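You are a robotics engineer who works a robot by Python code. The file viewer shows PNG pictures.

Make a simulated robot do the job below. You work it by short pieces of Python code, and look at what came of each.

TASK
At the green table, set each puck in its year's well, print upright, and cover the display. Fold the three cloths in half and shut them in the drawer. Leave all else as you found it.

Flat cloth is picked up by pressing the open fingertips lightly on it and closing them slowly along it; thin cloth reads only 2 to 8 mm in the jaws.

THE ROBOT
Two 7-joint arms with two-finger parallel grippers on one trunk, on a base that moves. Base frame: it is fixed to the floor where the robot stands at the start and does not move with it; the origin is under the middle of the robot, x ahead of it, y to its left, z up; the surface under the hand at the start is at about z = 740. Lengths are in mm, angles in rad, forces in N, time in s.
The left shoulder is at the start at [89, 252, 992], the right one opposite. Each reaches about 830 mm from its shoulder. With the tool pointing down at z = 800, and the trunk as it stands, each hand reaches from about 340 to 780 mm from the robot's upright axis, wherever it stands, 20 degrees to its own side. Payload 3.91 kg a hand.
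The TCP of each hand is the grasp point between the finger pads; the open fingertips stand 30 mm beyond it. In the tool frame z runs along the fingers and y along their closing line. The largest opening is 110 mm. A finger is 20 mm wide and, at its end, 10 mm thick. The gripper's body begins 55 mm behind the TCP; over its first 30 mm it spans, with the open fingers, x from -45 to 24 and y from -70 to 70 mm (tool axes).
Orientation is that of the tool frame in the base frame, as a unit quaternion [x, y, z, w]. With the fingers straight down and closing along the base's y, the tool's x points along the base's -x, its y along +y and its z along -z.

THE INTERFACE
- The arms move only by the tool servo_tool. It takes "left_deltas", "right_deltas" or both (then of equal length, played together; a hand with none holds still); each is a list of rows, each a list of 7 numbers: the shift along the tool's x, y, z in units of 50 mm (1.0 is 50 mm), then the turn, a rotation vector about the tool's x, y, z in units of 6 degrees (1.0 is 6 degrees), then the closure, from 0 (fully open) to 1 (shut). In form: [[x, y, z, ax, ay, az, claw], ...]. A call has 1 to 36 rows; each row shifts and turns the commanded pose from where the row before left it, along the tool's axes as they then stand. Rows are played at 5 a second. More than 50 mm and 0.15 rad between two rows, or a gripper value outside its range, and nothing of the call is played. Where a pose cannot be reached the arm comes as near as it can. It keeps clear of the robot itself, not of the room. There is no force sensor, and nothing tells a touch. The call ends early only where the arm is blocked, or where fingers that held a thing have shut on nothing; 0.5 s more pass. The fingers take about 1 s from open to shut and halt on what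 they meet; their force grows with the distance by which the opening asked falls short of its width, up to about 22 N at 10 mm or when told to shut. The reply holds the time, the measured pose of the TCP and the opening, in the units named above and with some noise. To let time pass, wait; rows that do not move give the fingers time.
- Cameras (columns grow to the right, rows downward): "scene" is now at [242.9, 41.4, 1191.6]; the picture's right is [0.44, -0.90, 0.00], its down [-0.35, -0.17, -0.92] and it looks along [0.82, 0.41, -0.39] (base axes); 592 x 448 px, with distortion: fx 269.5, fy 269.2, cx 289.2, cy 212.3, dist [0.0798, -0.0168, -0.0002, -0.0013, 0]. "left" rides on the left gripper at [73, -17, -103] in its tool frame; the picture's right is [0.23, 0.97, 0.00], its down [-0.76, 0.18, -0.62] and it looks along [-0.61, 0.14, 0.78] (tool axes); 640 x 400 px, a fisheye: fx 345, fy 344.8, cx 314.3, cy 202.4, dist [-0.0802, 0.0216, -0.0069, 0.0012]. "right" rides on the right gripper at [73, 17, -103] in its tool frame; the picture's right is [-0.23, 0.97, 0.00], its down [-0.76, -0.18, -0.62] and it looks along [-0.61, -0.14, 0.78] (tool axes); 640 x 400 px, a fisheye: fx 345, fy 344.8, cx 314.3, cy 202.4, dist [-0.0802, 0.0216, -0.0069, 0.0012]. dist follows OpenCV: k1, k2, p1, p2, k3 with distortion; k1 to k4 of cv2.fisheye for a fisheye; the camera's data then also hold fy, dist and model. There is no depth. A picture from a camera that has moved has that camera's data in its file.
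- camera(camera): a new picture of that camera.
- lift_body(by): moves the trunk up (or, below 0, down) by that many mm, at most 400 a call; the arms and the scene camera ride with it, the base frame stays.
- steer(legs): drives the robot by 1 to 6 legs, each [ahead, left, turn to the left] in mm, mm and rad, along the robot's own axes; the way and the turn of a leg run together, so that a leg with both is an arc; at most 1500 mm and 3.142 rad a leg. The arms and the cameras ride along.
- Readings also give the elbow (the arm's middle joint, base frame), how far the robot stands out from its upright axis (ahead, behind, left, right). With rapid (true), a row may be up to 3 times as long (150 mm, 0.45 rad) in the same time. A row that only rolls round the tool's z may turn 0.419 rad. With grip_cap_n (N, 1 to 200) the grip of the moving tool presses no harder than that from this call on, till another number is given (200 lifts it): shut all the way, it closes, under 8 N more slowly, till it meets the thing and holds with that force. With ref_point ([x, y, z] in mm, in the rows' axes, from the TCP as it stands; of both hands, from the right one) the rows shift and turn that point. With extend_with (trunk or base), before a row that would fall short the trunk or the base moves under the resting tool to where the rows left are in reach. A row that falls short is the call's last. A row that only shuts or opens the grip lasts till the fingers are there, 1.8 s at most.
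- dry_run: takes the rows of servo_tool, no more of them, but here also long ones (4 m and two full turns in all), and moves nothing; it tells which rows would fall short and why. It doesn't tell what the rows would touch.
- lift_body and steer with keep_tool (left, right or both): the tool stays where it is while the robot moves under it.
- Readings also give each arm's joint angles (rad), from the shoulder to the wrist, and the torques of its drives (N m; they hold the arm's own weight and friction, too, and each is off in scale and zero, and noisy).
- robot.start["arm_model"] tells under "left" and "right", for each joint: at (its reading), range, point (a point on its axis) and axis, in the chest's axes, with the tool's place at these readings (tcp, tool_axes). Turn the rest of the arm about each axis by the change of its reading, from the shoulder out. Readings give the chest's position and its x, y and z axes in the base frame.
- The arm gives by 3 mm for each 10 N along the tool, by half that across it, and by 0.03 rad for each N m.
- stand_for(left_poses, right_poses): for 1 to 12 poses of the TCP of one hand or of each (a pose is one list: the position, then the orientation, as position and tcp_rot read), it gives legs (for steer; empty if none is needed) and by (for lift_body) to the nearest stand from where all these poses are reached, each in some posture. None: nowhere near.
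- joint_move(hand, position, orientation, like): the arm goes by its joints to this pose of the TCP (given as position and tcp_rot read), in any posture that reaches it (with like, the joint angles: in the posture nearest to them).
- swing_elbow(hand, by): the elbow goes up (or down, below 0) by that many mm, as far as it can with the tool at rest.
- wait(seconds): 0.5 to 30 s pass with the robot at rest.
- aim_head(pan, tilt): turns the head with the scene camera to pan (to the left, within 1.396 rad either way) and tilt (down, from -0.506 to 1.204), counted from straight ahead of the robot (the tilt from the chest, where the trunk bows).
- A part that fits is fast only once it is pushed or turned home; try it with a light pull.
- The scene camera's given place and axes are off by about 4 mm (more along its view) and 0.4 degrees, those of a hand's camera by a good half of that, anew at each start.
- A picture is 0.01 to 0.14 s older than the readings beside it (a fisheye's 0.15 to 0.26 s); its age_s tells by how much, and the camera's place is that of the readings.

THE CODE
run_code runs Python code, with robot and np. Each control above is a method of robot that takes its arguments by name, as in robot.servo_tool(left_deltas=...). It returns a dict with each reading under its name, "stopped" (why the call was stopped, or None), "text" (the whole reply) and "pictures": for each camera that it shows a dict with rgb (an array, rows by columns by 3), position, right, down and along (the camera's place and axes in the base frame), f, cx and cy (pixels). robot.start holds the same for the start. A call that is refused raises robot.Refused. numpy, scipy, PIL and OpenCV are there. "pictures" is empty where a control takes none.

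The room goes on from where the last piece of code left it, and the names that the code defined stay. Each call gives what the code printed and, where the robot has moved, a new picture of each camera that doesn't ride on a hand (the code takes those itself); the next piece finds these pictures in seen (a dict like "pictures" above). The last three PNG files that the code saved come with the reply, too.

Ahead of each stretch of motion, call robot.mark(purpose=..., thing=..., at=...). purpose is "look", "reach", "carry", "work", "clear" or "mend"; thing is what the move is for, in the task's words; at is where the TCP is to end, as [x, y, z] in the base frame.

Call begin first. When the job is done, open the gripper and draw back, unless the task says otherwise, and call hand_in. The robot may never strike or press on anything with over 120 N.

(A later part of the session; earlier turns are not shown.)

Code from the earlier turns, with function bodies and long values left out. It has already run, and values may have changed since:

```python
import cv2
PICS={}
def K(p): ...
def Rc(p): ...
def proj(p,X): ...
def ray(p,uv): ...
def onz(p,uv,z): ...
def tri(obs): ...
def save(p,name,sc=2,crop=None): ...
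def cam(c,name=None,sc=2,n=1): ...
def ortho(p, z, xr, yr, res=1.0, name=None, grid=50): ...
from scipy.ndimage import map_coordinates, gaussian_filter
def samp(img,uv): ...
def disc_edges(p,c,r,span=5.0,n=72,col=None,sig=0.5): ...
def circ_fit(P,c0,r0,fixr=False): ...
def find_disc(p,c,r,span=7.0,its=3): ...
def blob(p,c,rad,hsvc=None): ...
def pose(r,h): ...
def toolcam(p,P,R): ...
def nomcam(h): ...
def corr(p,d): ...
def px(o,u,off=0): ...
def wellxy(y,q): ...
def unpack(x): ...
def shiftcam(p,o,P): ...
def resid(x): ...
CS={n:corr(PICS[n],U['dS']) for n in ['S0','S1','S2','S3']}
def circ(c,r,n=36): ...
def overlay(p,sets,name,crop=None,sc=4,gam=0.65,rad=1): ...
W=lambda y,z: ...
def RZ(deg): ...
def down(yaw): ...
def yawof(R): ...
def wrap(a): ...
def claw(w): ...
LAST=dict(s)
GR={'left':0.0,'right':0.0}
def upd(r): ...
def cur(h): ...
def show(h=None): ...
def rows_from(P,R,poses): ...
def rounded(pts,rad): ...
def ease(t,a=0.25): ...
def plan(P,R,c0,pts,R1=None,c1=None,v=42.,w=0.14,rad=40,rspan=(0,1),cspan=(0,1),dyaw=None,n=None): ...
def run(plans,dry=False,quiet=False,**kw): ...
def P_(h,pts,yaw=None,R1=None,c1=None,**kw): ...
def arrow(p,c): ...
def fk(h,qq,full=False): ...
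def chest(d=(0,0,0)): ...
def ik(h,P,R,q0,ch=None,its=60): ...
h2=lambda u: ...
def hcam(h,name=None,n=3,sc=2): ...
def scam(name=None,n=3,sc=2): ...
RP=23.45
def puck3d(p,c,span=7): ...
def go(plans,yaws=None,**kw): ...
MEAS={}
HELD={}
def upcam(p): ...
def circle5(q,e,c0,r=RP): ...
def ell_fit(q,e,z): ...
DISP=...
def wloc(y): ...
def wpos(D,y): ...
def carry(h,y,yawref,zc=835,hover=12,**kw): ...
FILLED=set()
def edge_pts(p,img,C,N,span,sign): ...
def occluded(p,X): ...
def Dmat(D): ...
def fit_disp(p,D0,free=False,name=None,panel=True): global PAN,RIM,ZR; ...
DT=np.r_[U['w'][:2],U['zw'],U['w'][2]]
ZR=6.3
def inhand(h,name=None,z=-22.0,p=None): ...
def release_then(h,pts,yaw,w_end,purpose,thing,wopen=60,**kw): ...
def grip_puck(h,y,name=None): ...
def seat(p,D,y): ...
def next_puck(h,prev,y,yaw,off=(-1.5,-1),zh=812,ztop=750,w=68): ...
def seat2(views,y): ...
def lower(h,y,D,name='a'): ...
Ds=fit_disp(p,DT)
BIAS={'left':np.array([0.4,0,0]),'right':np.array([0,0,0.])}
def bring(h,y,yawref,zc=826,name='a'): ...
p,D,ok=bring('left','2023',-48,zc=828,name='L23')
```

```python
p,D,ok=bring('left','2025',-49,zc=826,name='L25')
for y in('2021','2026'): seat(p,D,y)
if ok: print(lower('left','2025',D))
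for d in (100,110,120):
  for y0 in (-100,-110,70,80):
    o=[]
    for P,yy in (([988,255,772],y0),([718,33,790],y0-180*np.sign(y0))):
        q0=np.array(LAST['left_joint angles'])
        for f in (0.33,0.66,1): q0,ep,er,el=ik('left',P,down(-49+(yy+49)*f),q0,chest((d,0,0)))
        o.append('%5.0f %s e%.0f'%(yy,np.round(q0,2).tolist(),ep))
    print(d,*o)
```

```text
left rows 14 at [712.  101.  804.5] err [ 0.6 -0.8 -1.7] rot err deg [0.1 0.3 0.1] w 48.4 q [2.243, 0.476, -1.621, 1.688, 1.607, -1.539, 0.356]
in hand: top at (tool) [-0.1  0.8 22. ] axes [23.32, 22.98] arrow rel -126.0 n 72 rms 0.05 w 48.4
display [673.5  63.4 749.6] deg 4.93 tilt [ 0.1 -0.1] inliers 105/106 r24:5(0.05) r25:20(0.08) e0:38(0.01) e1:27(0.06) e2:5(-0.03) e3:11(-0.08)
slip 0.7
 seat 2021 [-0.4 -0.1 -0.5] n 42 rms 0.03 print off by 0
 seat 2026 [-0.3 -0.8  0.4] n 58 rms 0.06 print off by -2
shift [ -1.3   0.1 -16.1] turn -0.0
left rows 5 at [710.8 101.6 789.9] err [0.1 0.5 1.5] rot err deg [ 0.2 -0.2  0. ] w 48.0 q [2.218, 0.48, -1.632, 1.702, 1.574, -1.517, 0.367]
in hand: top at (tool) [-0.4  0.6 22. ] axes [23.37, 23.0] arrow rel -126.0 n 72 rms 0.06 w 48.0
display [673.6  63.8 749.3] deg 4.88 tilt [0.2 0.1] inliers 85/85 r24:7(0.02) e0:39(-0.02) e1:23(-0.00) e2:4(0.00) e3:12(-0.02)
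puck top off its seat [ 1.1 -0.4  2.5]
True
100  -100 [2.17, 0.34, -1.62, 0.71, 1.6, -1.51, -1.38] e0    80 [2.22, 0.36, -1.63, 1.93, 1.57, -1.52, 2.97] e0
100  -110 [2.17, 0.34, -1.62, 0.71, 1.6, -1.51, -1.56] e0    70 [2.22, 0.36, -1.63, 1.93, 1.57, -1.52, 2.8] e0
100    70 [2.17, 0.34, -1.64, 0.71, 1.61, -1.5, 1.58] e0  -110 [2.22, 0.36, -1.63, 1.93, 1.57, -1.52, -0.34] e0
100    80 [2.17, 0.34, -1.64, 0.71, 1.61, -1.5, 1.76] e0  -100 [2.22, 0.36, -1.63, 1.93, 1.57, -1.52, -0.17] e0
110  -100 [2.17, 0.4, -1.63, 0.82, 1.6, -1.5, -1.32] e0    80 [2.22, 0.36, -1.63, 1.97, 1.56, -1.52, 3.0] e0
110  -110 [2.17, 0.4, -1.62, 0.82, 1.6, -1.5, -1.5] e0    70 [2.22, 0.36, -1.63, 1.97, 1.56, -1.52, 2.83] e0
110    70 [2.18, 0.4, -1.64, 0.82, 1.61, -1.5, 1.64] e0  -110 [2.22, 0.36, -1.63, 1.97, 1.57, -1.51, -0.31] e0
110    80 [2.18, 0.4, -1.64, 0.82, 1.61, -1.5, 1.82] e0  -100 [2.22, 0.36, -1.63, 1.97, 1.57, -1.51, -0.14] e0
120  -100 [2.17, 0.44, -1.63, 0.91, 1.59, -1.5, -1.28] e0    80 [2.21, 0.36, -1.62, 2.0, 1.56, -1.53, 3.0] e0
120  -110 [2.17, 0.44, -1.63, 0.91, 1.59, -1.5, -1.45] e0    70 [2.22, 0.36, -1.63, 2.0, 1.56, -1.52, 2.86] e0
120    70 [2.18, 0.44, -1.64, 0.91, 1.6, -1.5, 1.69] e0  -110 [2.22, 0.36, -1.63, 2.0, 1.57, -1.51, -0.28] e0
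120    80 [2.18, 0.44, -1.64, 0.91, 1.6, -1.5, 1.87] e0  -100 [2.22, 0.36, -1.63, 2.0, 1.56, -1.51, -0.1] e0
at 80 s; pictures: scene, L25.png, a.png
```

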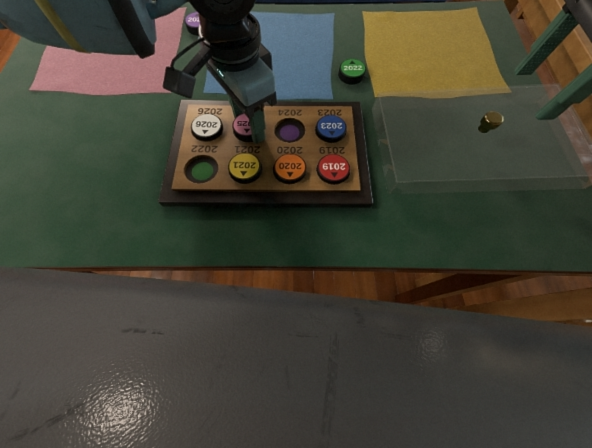

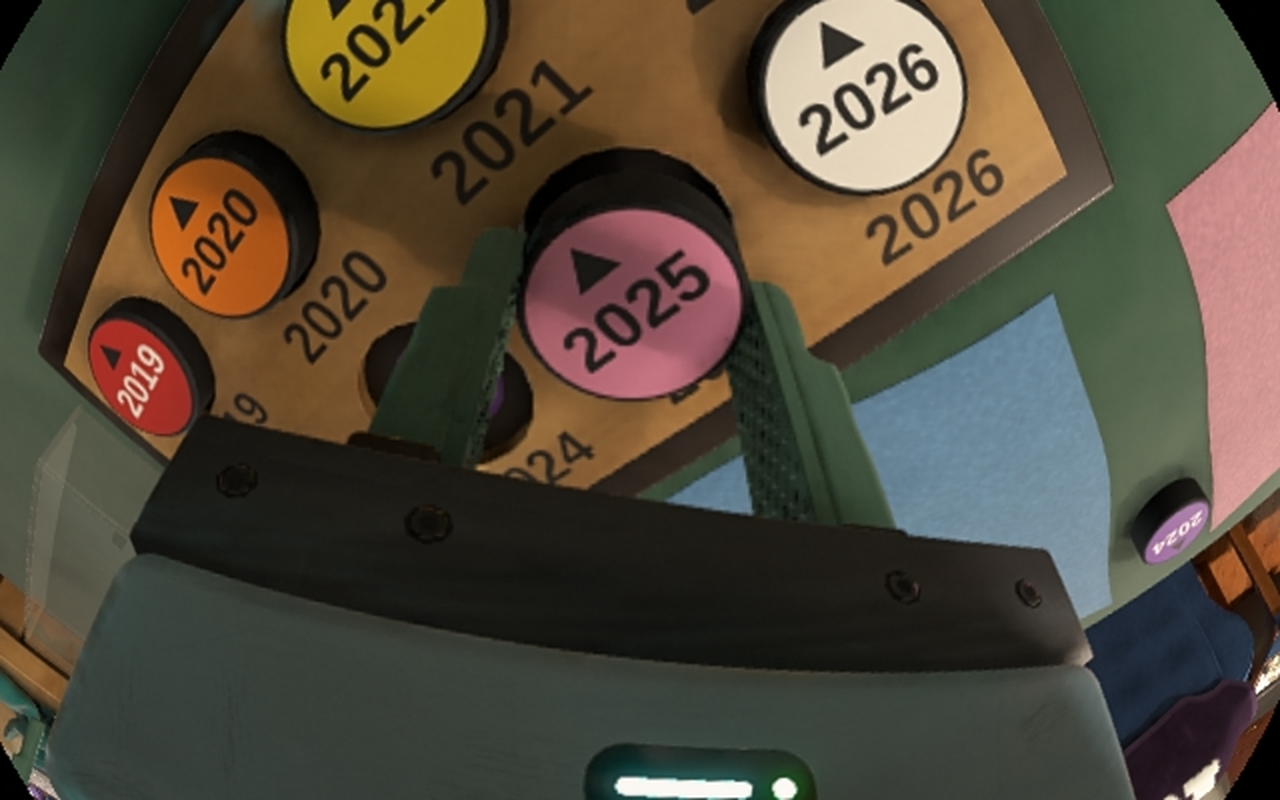

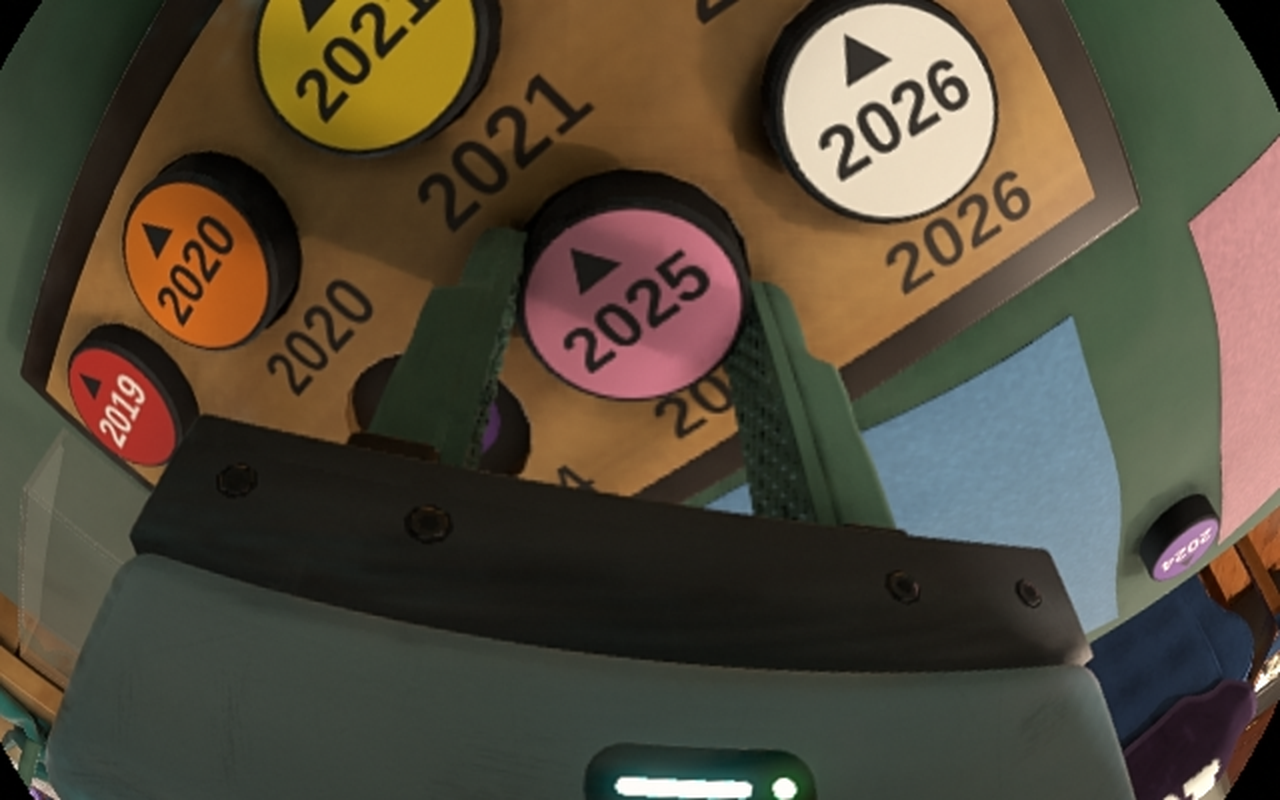

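```python
P=cur('left')[0]
release_then('left',[[P[0],P[1],832],[876,254,816]],-115,68,'reach','2024 puck',prev='2025 puck',rad=30); FILLED.add('2025')
robot.mark(purpose='reach',thing='2024 puck',at=[986,254,816])
r=upd(robot.steer(legs=[[110,0,0]])); show()
p=hcam('left','H2024'); c,f=puck3d(p,[987,254,750],10); a,sc_,_=arrow(p,c); MEAS['2024']=(c,a); print(c,f['n'],f['rms'],a,sc_)
scam('S7')
```

```text
left rows 13 at [875.7 254.1 814.1] err [-0.3  0.1 -1.9] rot err deg [-0.3 -0.  -0. ] w 65.9 q [2.234, 0.412, -1.599, 0.848, 1.606, -1.578, -1.569]
left [982.8 253.5 813.4] yaw -114.9 z-axis [0.001, -0.002, -1.0] w 65.9 q [2.234, 0.412, -1.599, 0.853, 1.604, -1.578, -1.566] elbow [691.1, 358.1, 1001.1]
right [ 833.8 -290.6  881.8] yaw -84.7 z-axis [-0.007, -0.002, -1.0] w 69.0 q [2.381, 0.888, -1.578, 1.696, 1.703, -1.693, 2.293] elbow [603.8, -492.0, 1031.9]
t 84.5 stopped None chest [358.9, -0.2, 1003.1] base [286.8, 0.7, 0.001]
[986.6 253.6 747.5] 72 0.0733289857900479 7.0 0.6020693185508388
at 84 s; pictures: scene, H2024.png, S7.png
```

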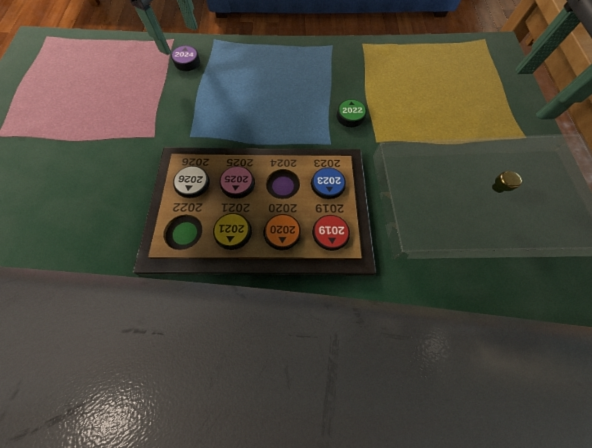

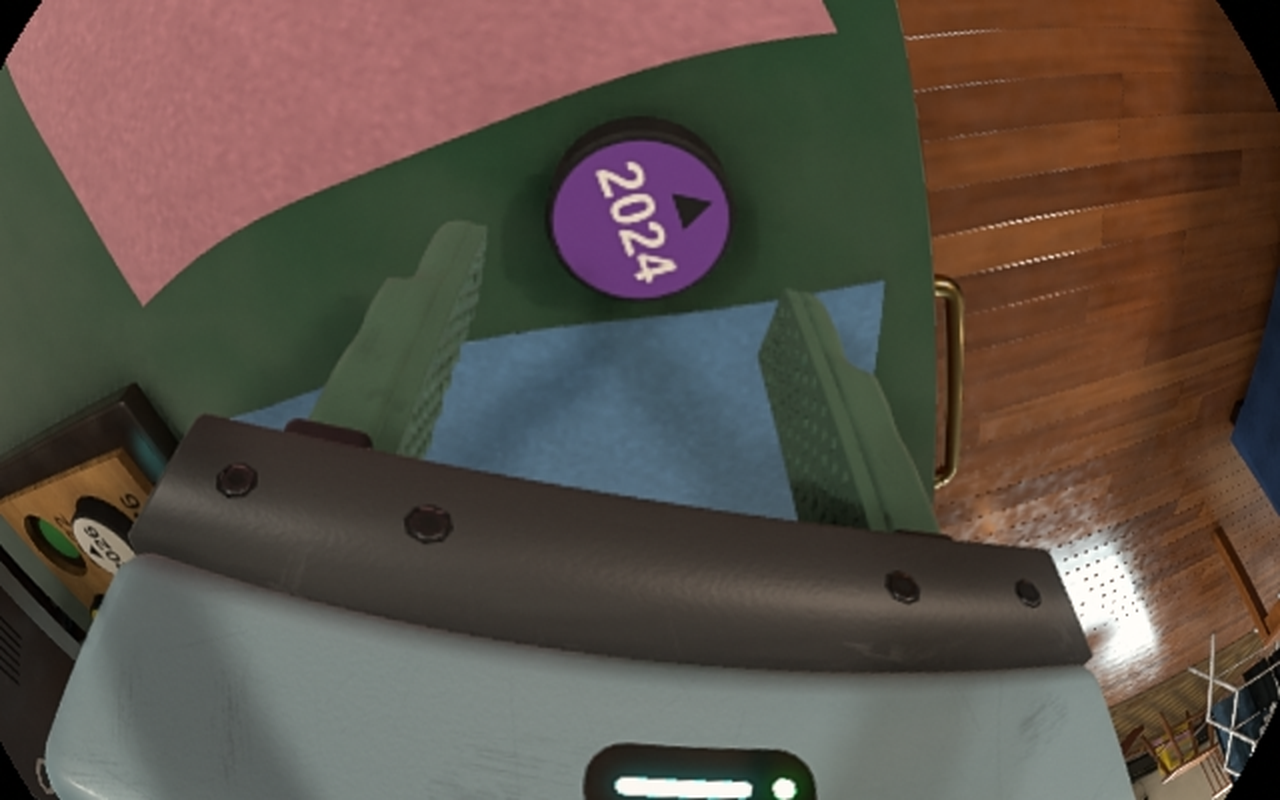

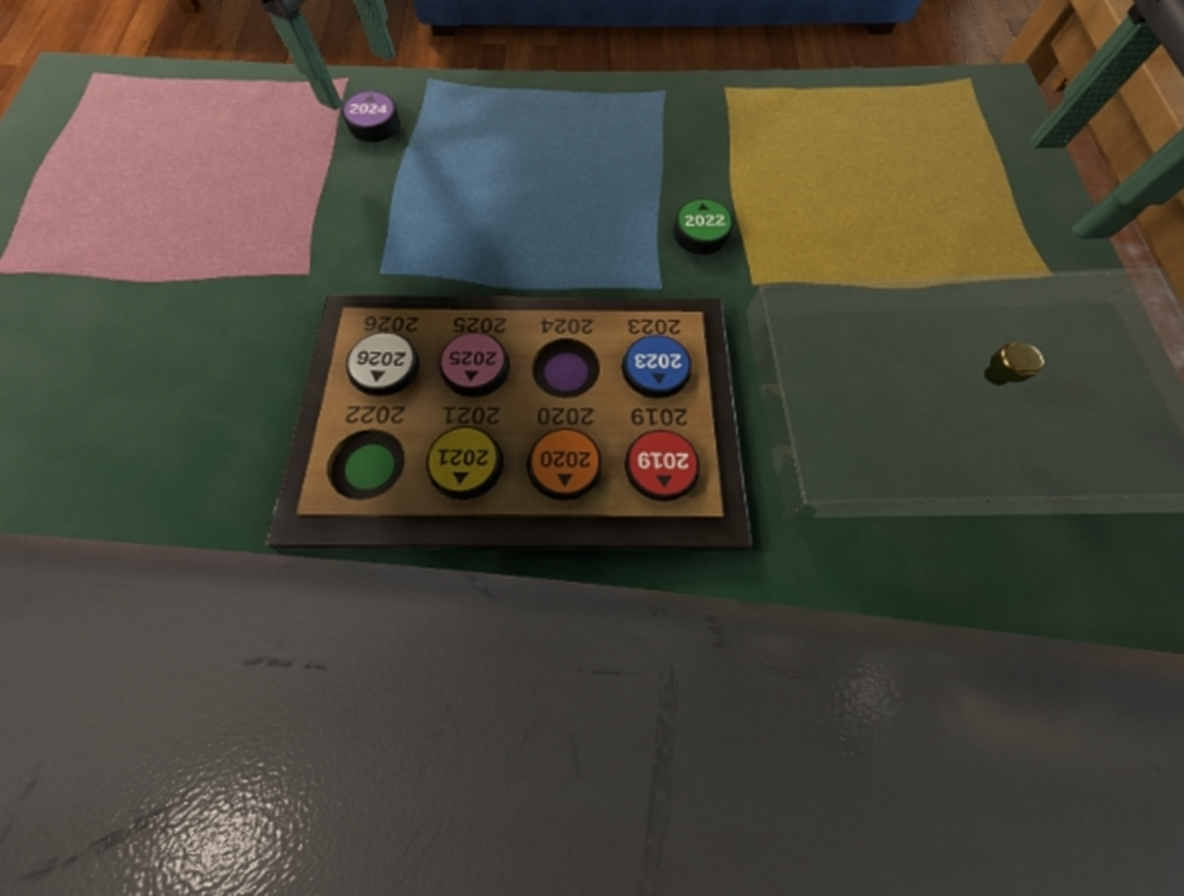

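```python
print('sofa feet',onz(PICS['S7'],h2([(442,35),(882,34)]),0))
print('table far corners',onz(PICS['S7'],h2([(41,53),(1029,64)]),740))
grip_puck('left','2024','b')
c,a=HELD['left']; yaw=65+wrap(185-a-65); print('yaw',yaw)
P=cur('left')[0]; T=wpos(DISP['left'],'2024')+[0,0,56]
run({'left':P_('left',[[P[0],P[1],826],[T[0]+10,T[1]+10,826],T],yaw=yaw,rad=45,rspan=(0.06,0.97))},dry=True)
```

```text
sofa feet [[2321.9  617.6    0. ]
 [2445.  -770.4    0. ]]
table far corners [[1040.5  606.8  740. ]
 [1131.9 -405.5  740. ]]
left rows 6 at [986.2 253.5 770.1] err [-0.4 -0.1  0.6] rot err deg [-0.1 -0.1  0. ] w 48.8 q [2.161, 0.393, -1.595, 0.81, 1.571, -1.513, -1.588]
in hand: top at (tool) [-1.6  1.4 22. ] axes [23.63, 23.11] arrow rel 122.0 n 72 rms 0.06 w 48.8
yaw 63.0
every row is in reach
at 87 s; pictures: scene, b.png
```

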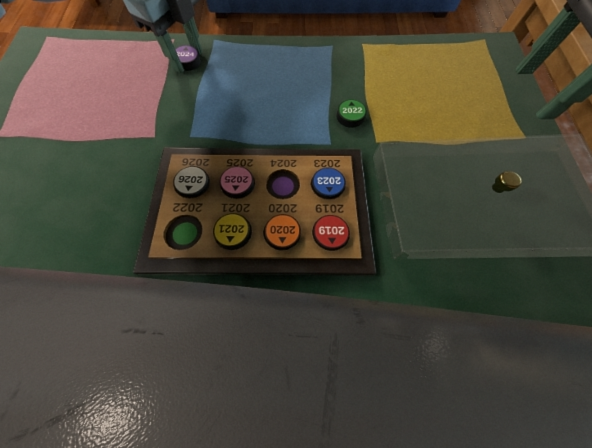

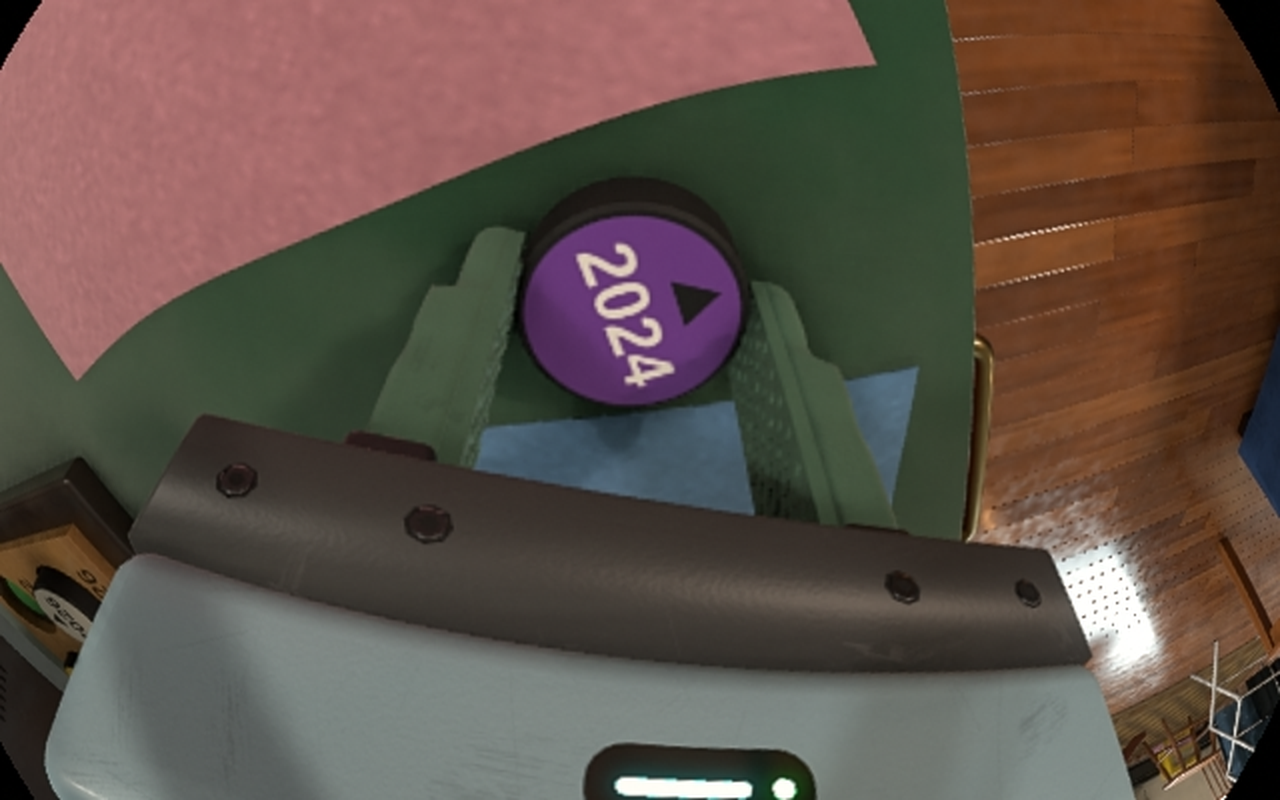

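```python
p,D,ok=bring('left','2024',63,zc=826,name='L24')
for y in('2023','2025','2019','2020'): seat(p,D,y)
print(ok)
```

```text
left rows 33 at [717.6  30.8 805.7] err [0.5 0.3 0.1] rot err deg [ 0.2  0.3 -0.3] w 48.4 q [2.278, 0.347, -1.649, 1.951, 1.623, -1.499, 2.691]
in hand: top at (tool) [-0.8  0.5 22. ] axes [23.35, 23.04] arrow rel 122.0 n 72 rms 0.10 w 48.4
display [672.7  66.  750.9] deg 4.95 tilt [0.1 0. ] inliers 87/88 r22:16(0.01) e0:51(0.01) e1:21(-0.00)
slip 1.3
 seat 2023 [-0.1 -0.5 -0.7] n 38 rms 0.04 print off by 7
 seat 2025 [ 1.5  3.4 -2.6] n 23 rms 0.07 print off by 106
 seat 2019 not in view
 seat 2020 [-1.2 -0.8 -0.7] n 72 rms 0.05 print off by -1
True
at 94 s; pictures: scene, L24.png
```

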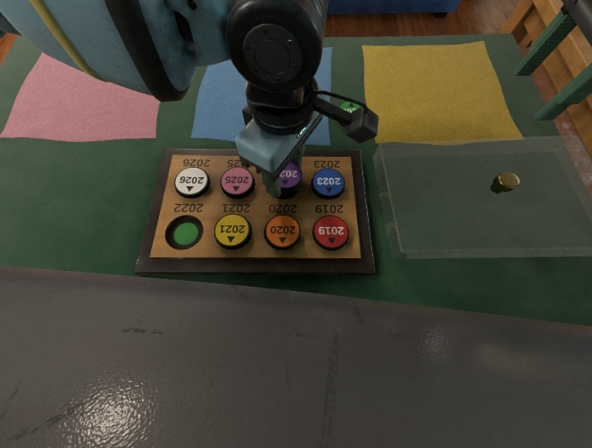

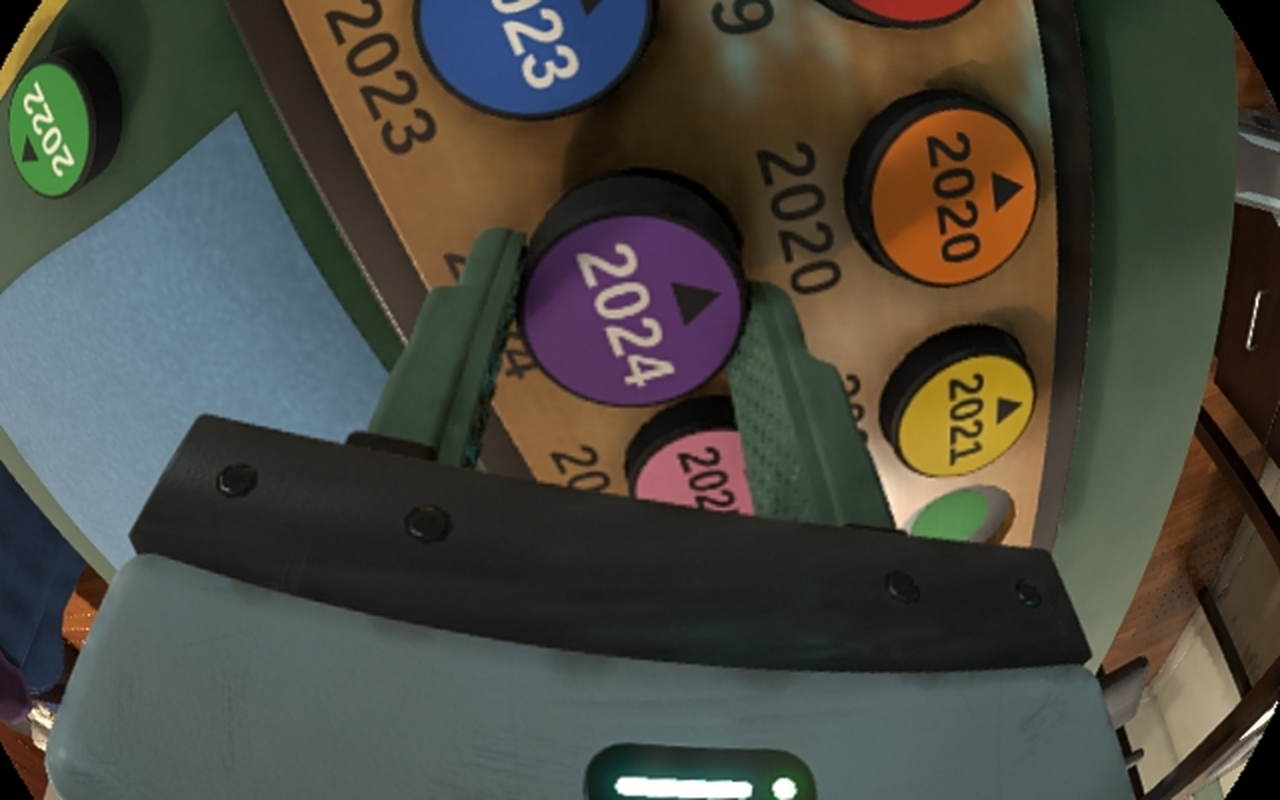

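```python
def patch(p,D,y,res=0.25,hw=(11,25)):
    xs=np.arange(-hw[0],hw[0],res); ys=np.arange(-hw[1],hw[1],res); X,Y=np.meshgrid(xs,ys,indexing='ij')
    C=wloc(y)+np.c_[X.ravel()+38.5,Y.ravel(),np.full(X.size,ZR)]
    v=samp(p['rgb'].astype(float),proj(p,D[:3]+C@Dmat(D).T)).max(1).reshape(X.shape)
    v=np.log(v+5); return (gaussian_filter(v,2)-gaussian_filter(v,14)).astype(np.float32)
def lab_shift(p,D,ref,Dref,y):
    a=patch(p,D,y,hw=(13,27)); b=patch(ref,Dref,y,hw=(9,23)); m=cv2.matchTemplate(a,b,cv2.TM_CCOEFF_NORMED); i,j=np.unravel_index(m.argmax(),m.shape)
    return np.array([(i-16)*0.25,(j-16)*0.25]),float(m.max())
F0=set(FILLED); FILLED.clear(); w0=LAST['right_gripper_width']; LAST['right_gripper_width']=47; DR21=fit_disp(PICS['R21'],DISP['right']); LAST['right_gripper_width']=w0
FILLED.update({'2021'}); DL26=fit_disp(PICS['L26'],DISP['left']); FILLED.update(F0)
for y in('2020','2023'): print(y,np.round(lab_shift(p,D,PICS['R21'],DR21,y)[0],2).tolist(),lab_shift(p,D,PICS['R21'],DR21,y)[1])
print('check',lab_shift(PICS['L26'],DL26,PICS['R21'],DR21,'2024'))
```

```text
display [679.9  64.4 753.2] deg 5.37 tilt [ 0.1 -0.4] inliers 367/367 r19:1(0.09) d20:51(0.11) r20:14(0.03) d22:21(-0.02) r22:5(0.09) d23:60(0.13) r23:27(-0.01) d24:60(0.00) r24:27(-0.04) r25:7(0.07) d26:13(-0.06) r26:14(-0.02) e0:16(-0.01) e1:40(-0.01) e2:11(0.01)
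display [673.6  64.9 749.7] deg 4.99 tilt [0.3 0.4] inliers 275/275 d22:33(0.05) r22:11(-0.00) d23:7(-0.05) r23:8(0.18) d24:35(0.01) r24:13(0.08) d25:60(0.07) r25:28(0.05) e0:1(-0.04) e1:51(-0.08) e3:28(-0.29)
2020 [-0.25, 0.0] 0.9745544195175171
2023 [-0.25, -0.25] 0.9027054309844971
check (array([-0.2, -0.8]), 0.9549022912979126)
at 94 s; pictures: none, as the robot has not moved
```

```python
D[:2]+=[-0.25,0]
if lower('left','2024',D):
    P=cur('left')[0]
    release_then('left',[[P[0],P[1],870],[660,345,890]],5,68,'clear','2024 puck',prev='2024 puck',rad=50); FILLED.add('2024')
    T=np.array([887,-75,815.]); robot.mark(purpose='reach',thing='2022 puck',at=T.tolist())
    go({'right':P_('right',[[880,-100,870],T],yaw=-88,c1=claw(68),rad=90)},{'right':-88})
    p=hcam('right','H2022'); c,f=puck3d(p,[T[0],T[1],753],9); a,sc_,_=arrow(p,c); MEAS['2022']=(c,a); print(c,f['n'],f['rms'],a,sc_)
```

```text
shift [ -1.5   2.2 -16.2] turn 0.3
left rows 5 at [716.1  33.  790.8] err [-0.  -0.   1.3] rot err deg [-0.2 -0.4  0.2] w 48.4 q [2.251, 0.358, -1.669, 1.969, 1.58, -1.477, 2.71]
in hand: top at (tool) [-1.2  0.8 22. ] axes [22.73, 23.01] arrow rel 119.0 n 72 rms 0.11 w 48.4
display [672.2  66.7 749.8] deg 5.02 tilt [ 0.1 -0. ] inliers 74/75 r22:10(-0.01) e0:46(0.01) e1:19(0.00)
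puck top off its seat [ 1.  -1.   3.1]
at 96 s; pictures: scene, a.png
```

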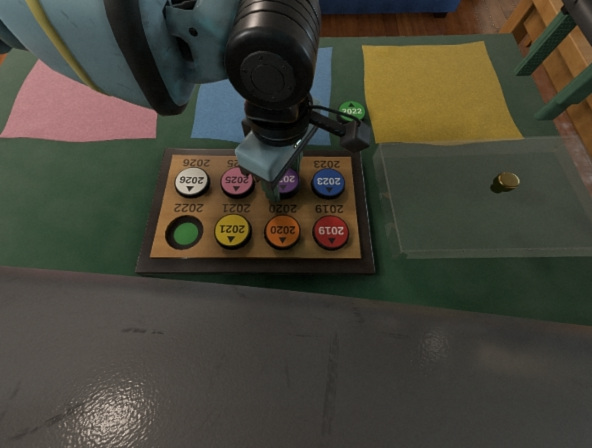

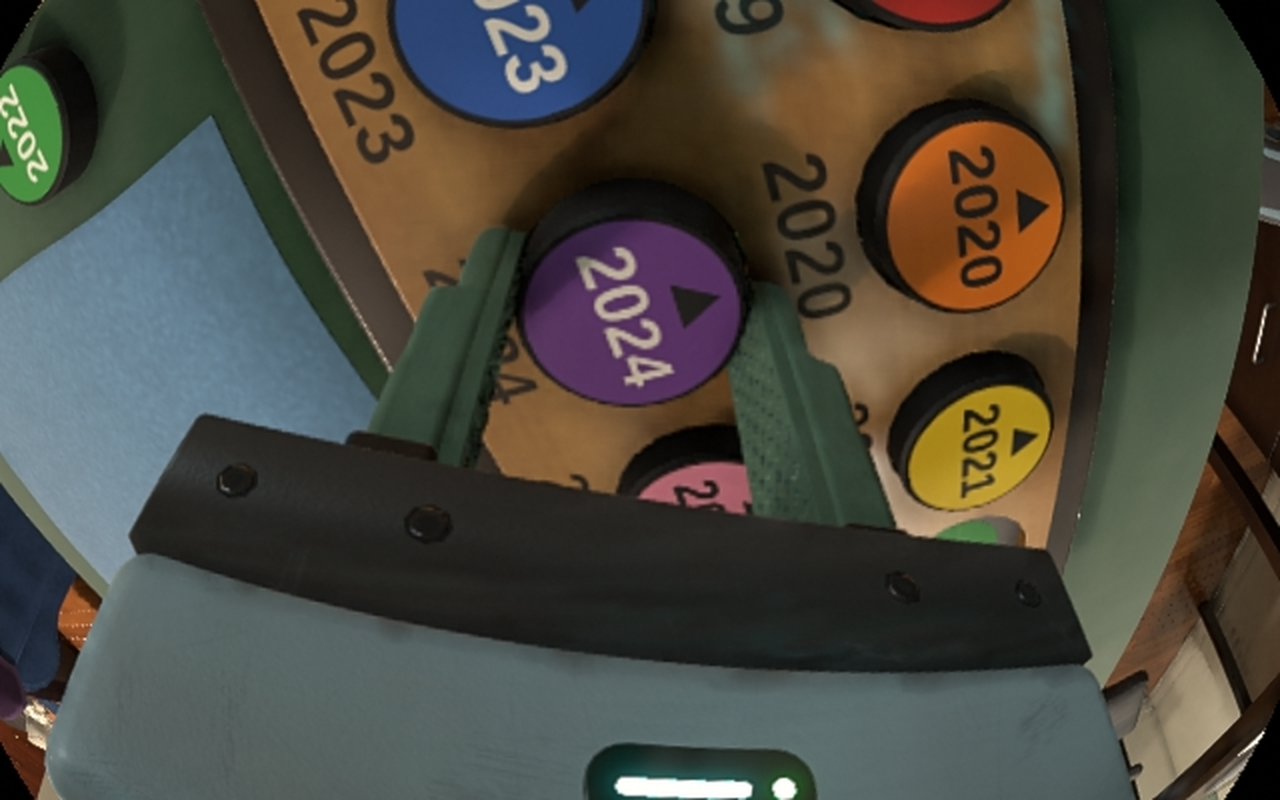

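```python
P,R=cur('left'); robot.mark(purpose='carry',thing='2024 puck',at=(P+[-0.7,1.1,-1.2]).round().tolist())
go({'left':[(P+[-0.7,1.1,-1.2],R,GR['left'])]})
P=cur('left')[0]
release_then('left',[[P[0],P[1],870],[660,345,890]],5,68,'clear','2024 puck',prev='2024 puck',rad=50); FILLED.add('2024')
p=scam(n=6); Ds=fit_disp(p,DT); Rm=Dmat(Ds)
overlay(p,[Ds[:3]+np.vstack([circ(wloc(y)+[0,0,16.5],RP) for y in FILLED])@Rm.T],'a',(130,140,385,280),5,0.7)
for y in sorted(FILLED):
    c0=Ds[:3]+Rm@(wloc(y)+[0,0,16.5]); f=find_disc(p,c0,RP,4); print(y,Rm.T@(f['c']-c0),round(f['r'],2),'print off %.0f'%wrap(arrow(p,f['c'])[0]-185.2))
T=np.array([887,-75,815.]); robot.mark(purpose='reach',thing='2022 puck',at=T.tolist())
go({'right':P_('right',[[880,-100,870],T],yaw=-88,c1=claw(68),rad=90)},{'right':-88})
p=hcam('right','H2022'); c,f=puck3d(p,[T[0],T[1],753],9); a,sc_,_=arrow(p,c); MEAS['2022']=(c,a); print(c,f['n'],f['rms'],a,sc_)
```

```text
left rows 1 at [715.9  33.  790.7] err [ 0.5 -1.1  1.1] rot err deg [0.1 0.2 0. ] w 48.0 q [2.251, 0.358, -1.667, 1.967, 1.581, -1.478, 2.71]
left rows 13 at [659.2 346.4 887.1] err [-0.8  1.4 -2.9] rot err deg [0.1 0.2 0. ] w 67.5 q [2.368, 1.389, -1.435, 2.318, 1.803, -1.772, 1.042]
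display [673.4  64.  756.9] deg 5.13 tilt [-0.3  0.3] inliers 302/303 d22:54(0.02) r22:27(-0.00) e0:71(0.02) e1:71(-0.02) e2:40(-0.02) e3:40(-0.13)
2019 [-1.8  0.5 -0. ] 23.01 print off -0
2020 [-0.9 -1.3 -0. ] 23.12 print off -0
2021 [0.2 0.3 0. ] 23.15 print off -1
2023 [-1.3  0.  -0. ] 22.99 print off 2
2024 [-0.9 -1.1 -0. ] 22.63 print off -1
2025 [0.5 0.4 0. ] 23.16 print off -0
2026 [-0.3 -0.8 -0. ] 23.2 print off -3
right rows 8 at [886.7 -74.3 814.4] err [-0.3  0.7 -0.6] rot err deg [ 0.  -0.2  0.3] w 69.0 q [2.244, 0.297, -1.609, 1.321, 1.616, -1.557, 2.557]
[886.1 -77.3 750.1] 72 0.08627434265076897 7.0 0.5879438272034302
at 102 s; pictures: scene, a.png, H2022.png
```

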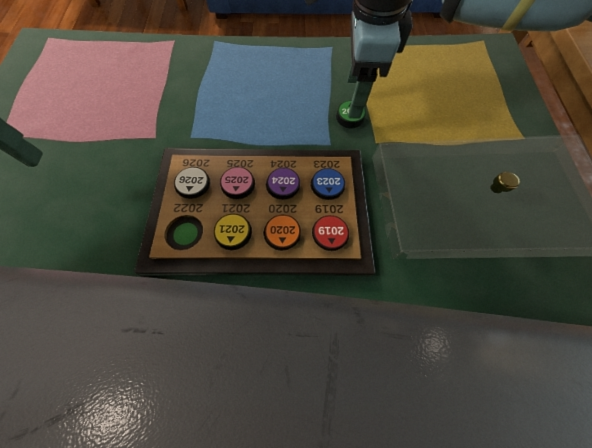

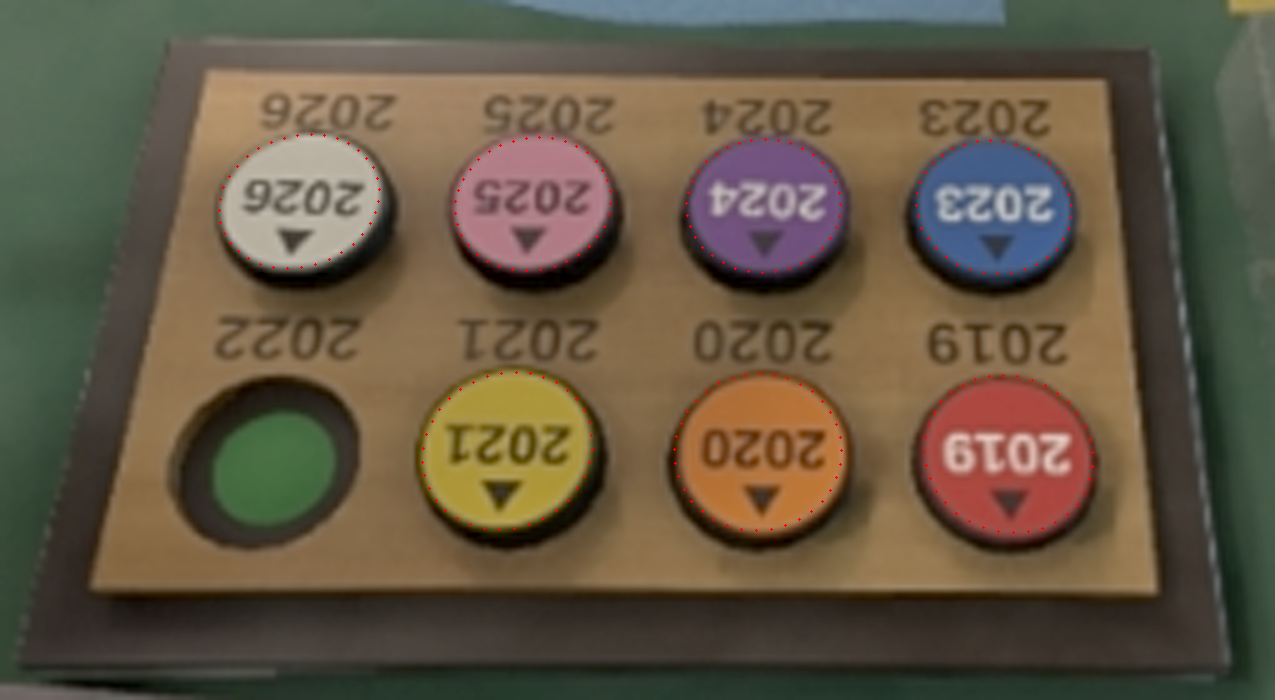

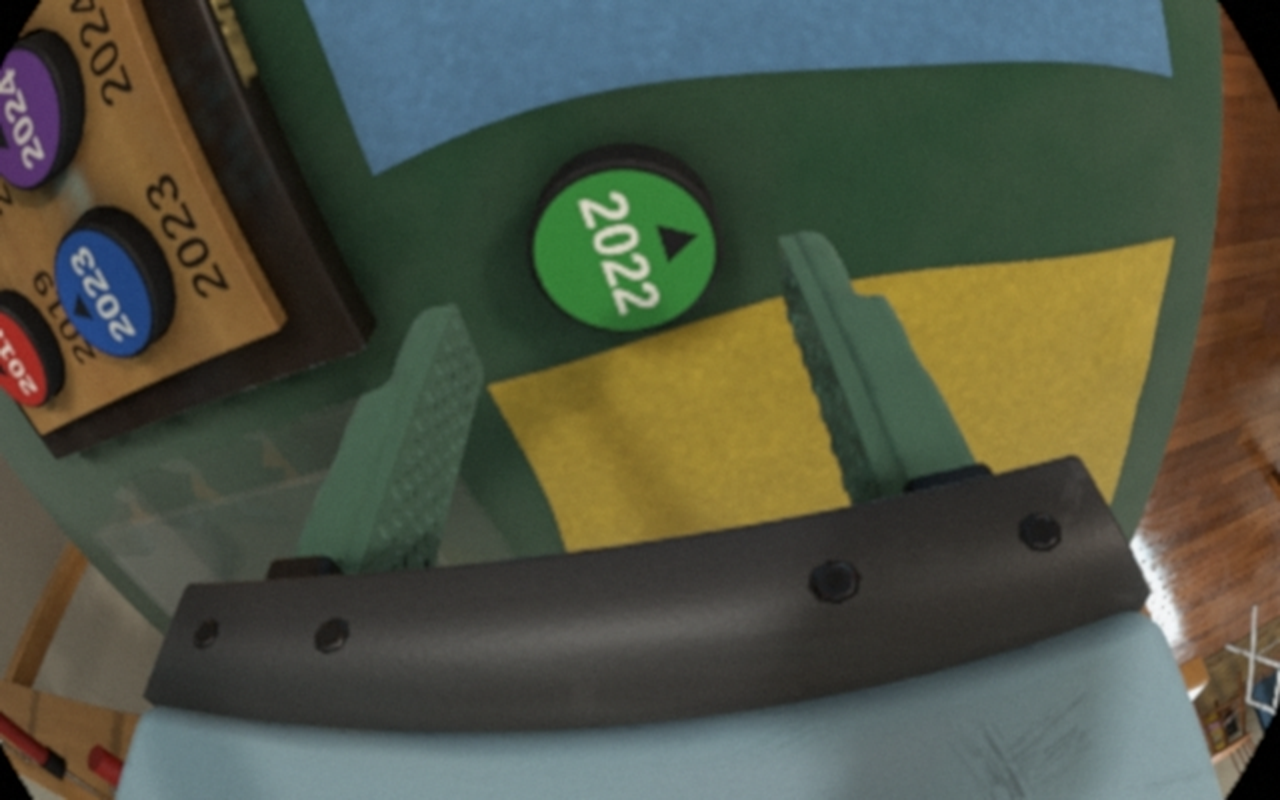

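```python
grip_puck('right','2022','b')
c,a=HELD['right']; yaw=90+wrap(185.3-a-90); print('yaw',yaw)
P=cur('right')[0]; T=wpos(DISP['right'],'2022')+[0,0,56]
r=run({'right':P_('right',[[P[0],P[1],830],[T[0]+10,T[1]-10,830],T],yaw=yaw,rad=45,rspan=(0.06,0.97))},dry=True)
if 'every row' in r['text']:
    p,D,ok=bring('right','2022',yaw,zc=830,name='R22')
    for y in('2021','2025','2024','2020'): seat(p,D,y)
    for y in ('2020','2024'): print(y,lab_shift(p,D,PICS['R21'],DR21,y))
    for y in ('2022','2025'): print(y,lab_shift(p,D,PICS['L26'],DL26,y))
```

```text
right rows 6 at [886.2 -78.  772.7] err [ 0.1 -0.7  0.6] rot err deg [-0.1  0.2  0. ] w 48.8 q [2.201, 0.304, -1.656, 1.325, 1.592, -1.491, 2.552]
in hand: top at (tool) [-2.4 -1.4 22. ] axes [23.87, 23.45] arrow rel 94.0 n 72 rms 0.14 w 48.8
yaw 91.30000000000001
every row is in reach
right rows 33 at [630.  163.9 809.4] err [1.1 1.2 0.2] rot err deg [ 0.1 -0.1 -0.2] w 48.8 q [2.054, -0.267, -1.436, 1.609, 1.429, -1.747, 0.262]
in hand: top at (tool) [-3.7 -2.1 22. ] axes [23.88, 23.19] arrow rel 94.0 n 72 rms 0.14 w 48.8
display [679.2  65.5 752.8] deg 5.34 tilt [-0. -0.] inliers 67/67 r22:4(-0.05) e0:13(-0.02) e1:44(0.00) e3:6(-0.04)
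slip 1.5
 seat 2021 [ 0.3  0.8 -0.5] n 37 rms 0.03 print off by 89
 seat 2025 [ 1.4  0.8 -0.6] n 72 rms 0.09 print off by -0
 seat 2024 not in view
 seat 2020 not in view
2020 (array([ 4. , -3.8]), 0.06012983247637749)
2024 (array([0., 0.]), 0.27711665630340576)
2022 (array([0.2, 0.5]), 0.22377382218837738)
2025 (array([0.2, 0.8]), 0.9132477641105652)
at 113 s; pictures: scene, b.png, R22.png
```

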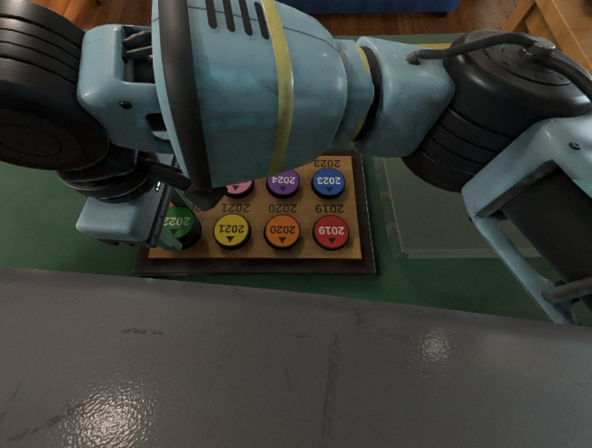

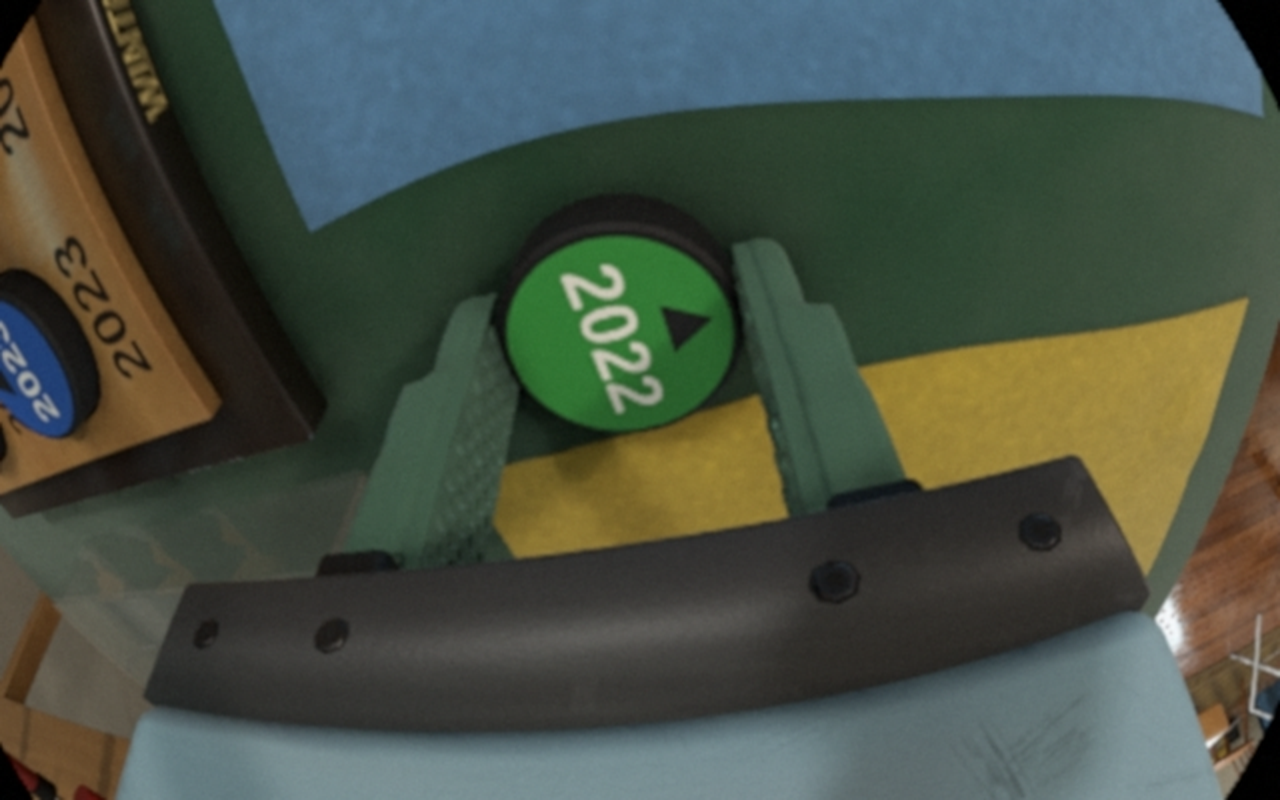

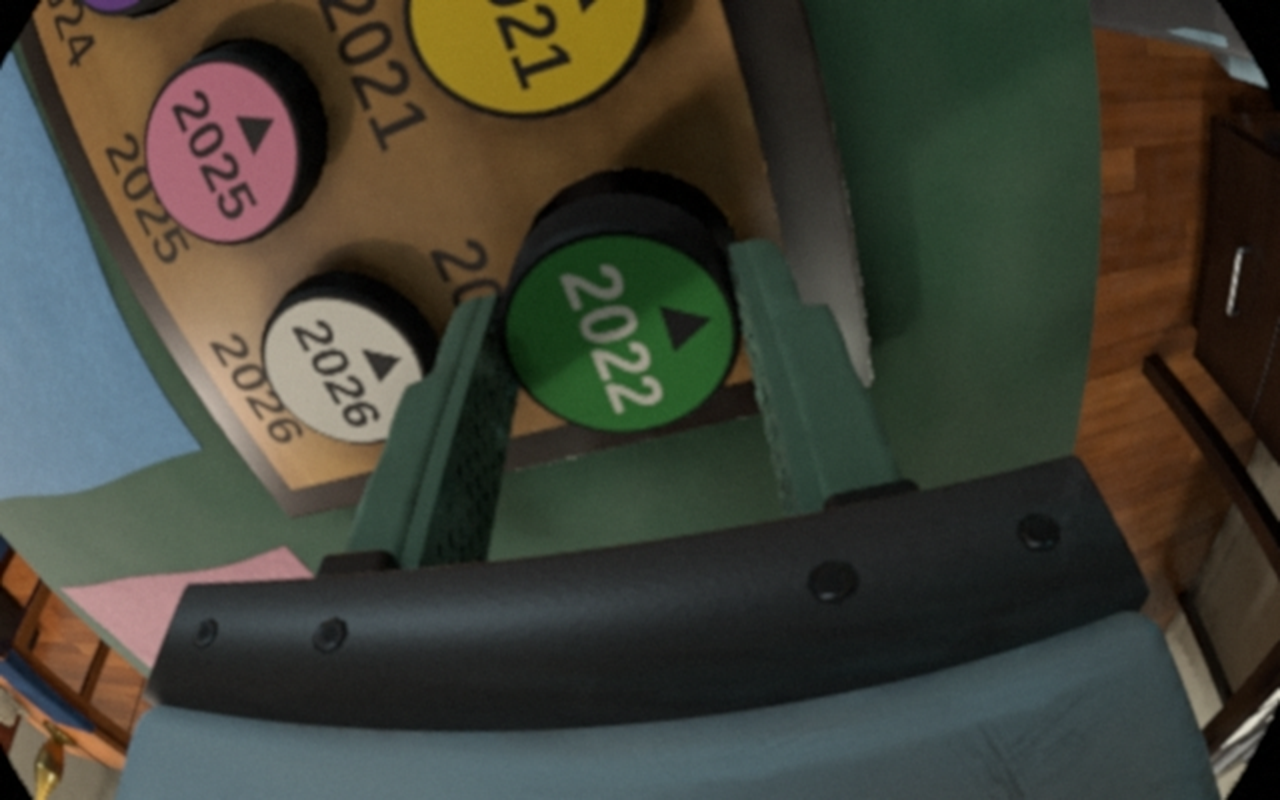

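```python
HELD['right']=(np.array([-1.2,-1.1,21.0]),94.0)
print(lower('right','2022',D))
# the cover, from the pictures so far
p=PICS['H2022']
print('knob',tri([(PICS['S7'],h2((1022,357))),(CS['S5'],h2((989,237))),(CS['S1'],h2((832,294))),(CS['S2'],h2((321,489)))]))
ortho(CS['S5'] if False else PICS['S6'],778,(590,860),(-470,-90),0.3,'b',50)
ortho(PICS['S7'],778,(590,860),(-470,-90),0.3,'c',50)
```

```text
shift [ -1.4   1.2 -18.9] turn 0.2
right rows 5 at [628.4 165.6 792. ] err [-0.2  0.5  1.5] rot err deg [ 0.2 -0.2 -0.2] w 48.8 q [2.082, -0.264, -1.508, 1.607, 1.452, -1.667, 0.271]
in hand: top at (tool) [-3.3 -2.2 22. ] axes [23.54, 23.2] arrow rel 94.0 n 72 rms 0.08 w 48.8
display [679.7  65.2 752.3] deg 5.57 tilt [ 0.2 -0.1] inliers 62/62 e0:10(-0.01) e1:33(-0.01) e3:19(-0.02)
puck top off its seat [0.9 3.2 1.4]
False
knob (array([ 727.4, -272.9,  805.8]), array([0.8, 1.3, 0.9, 0.1]))
at 114 s; pictures: scene, a.png, b.png, c.png
```

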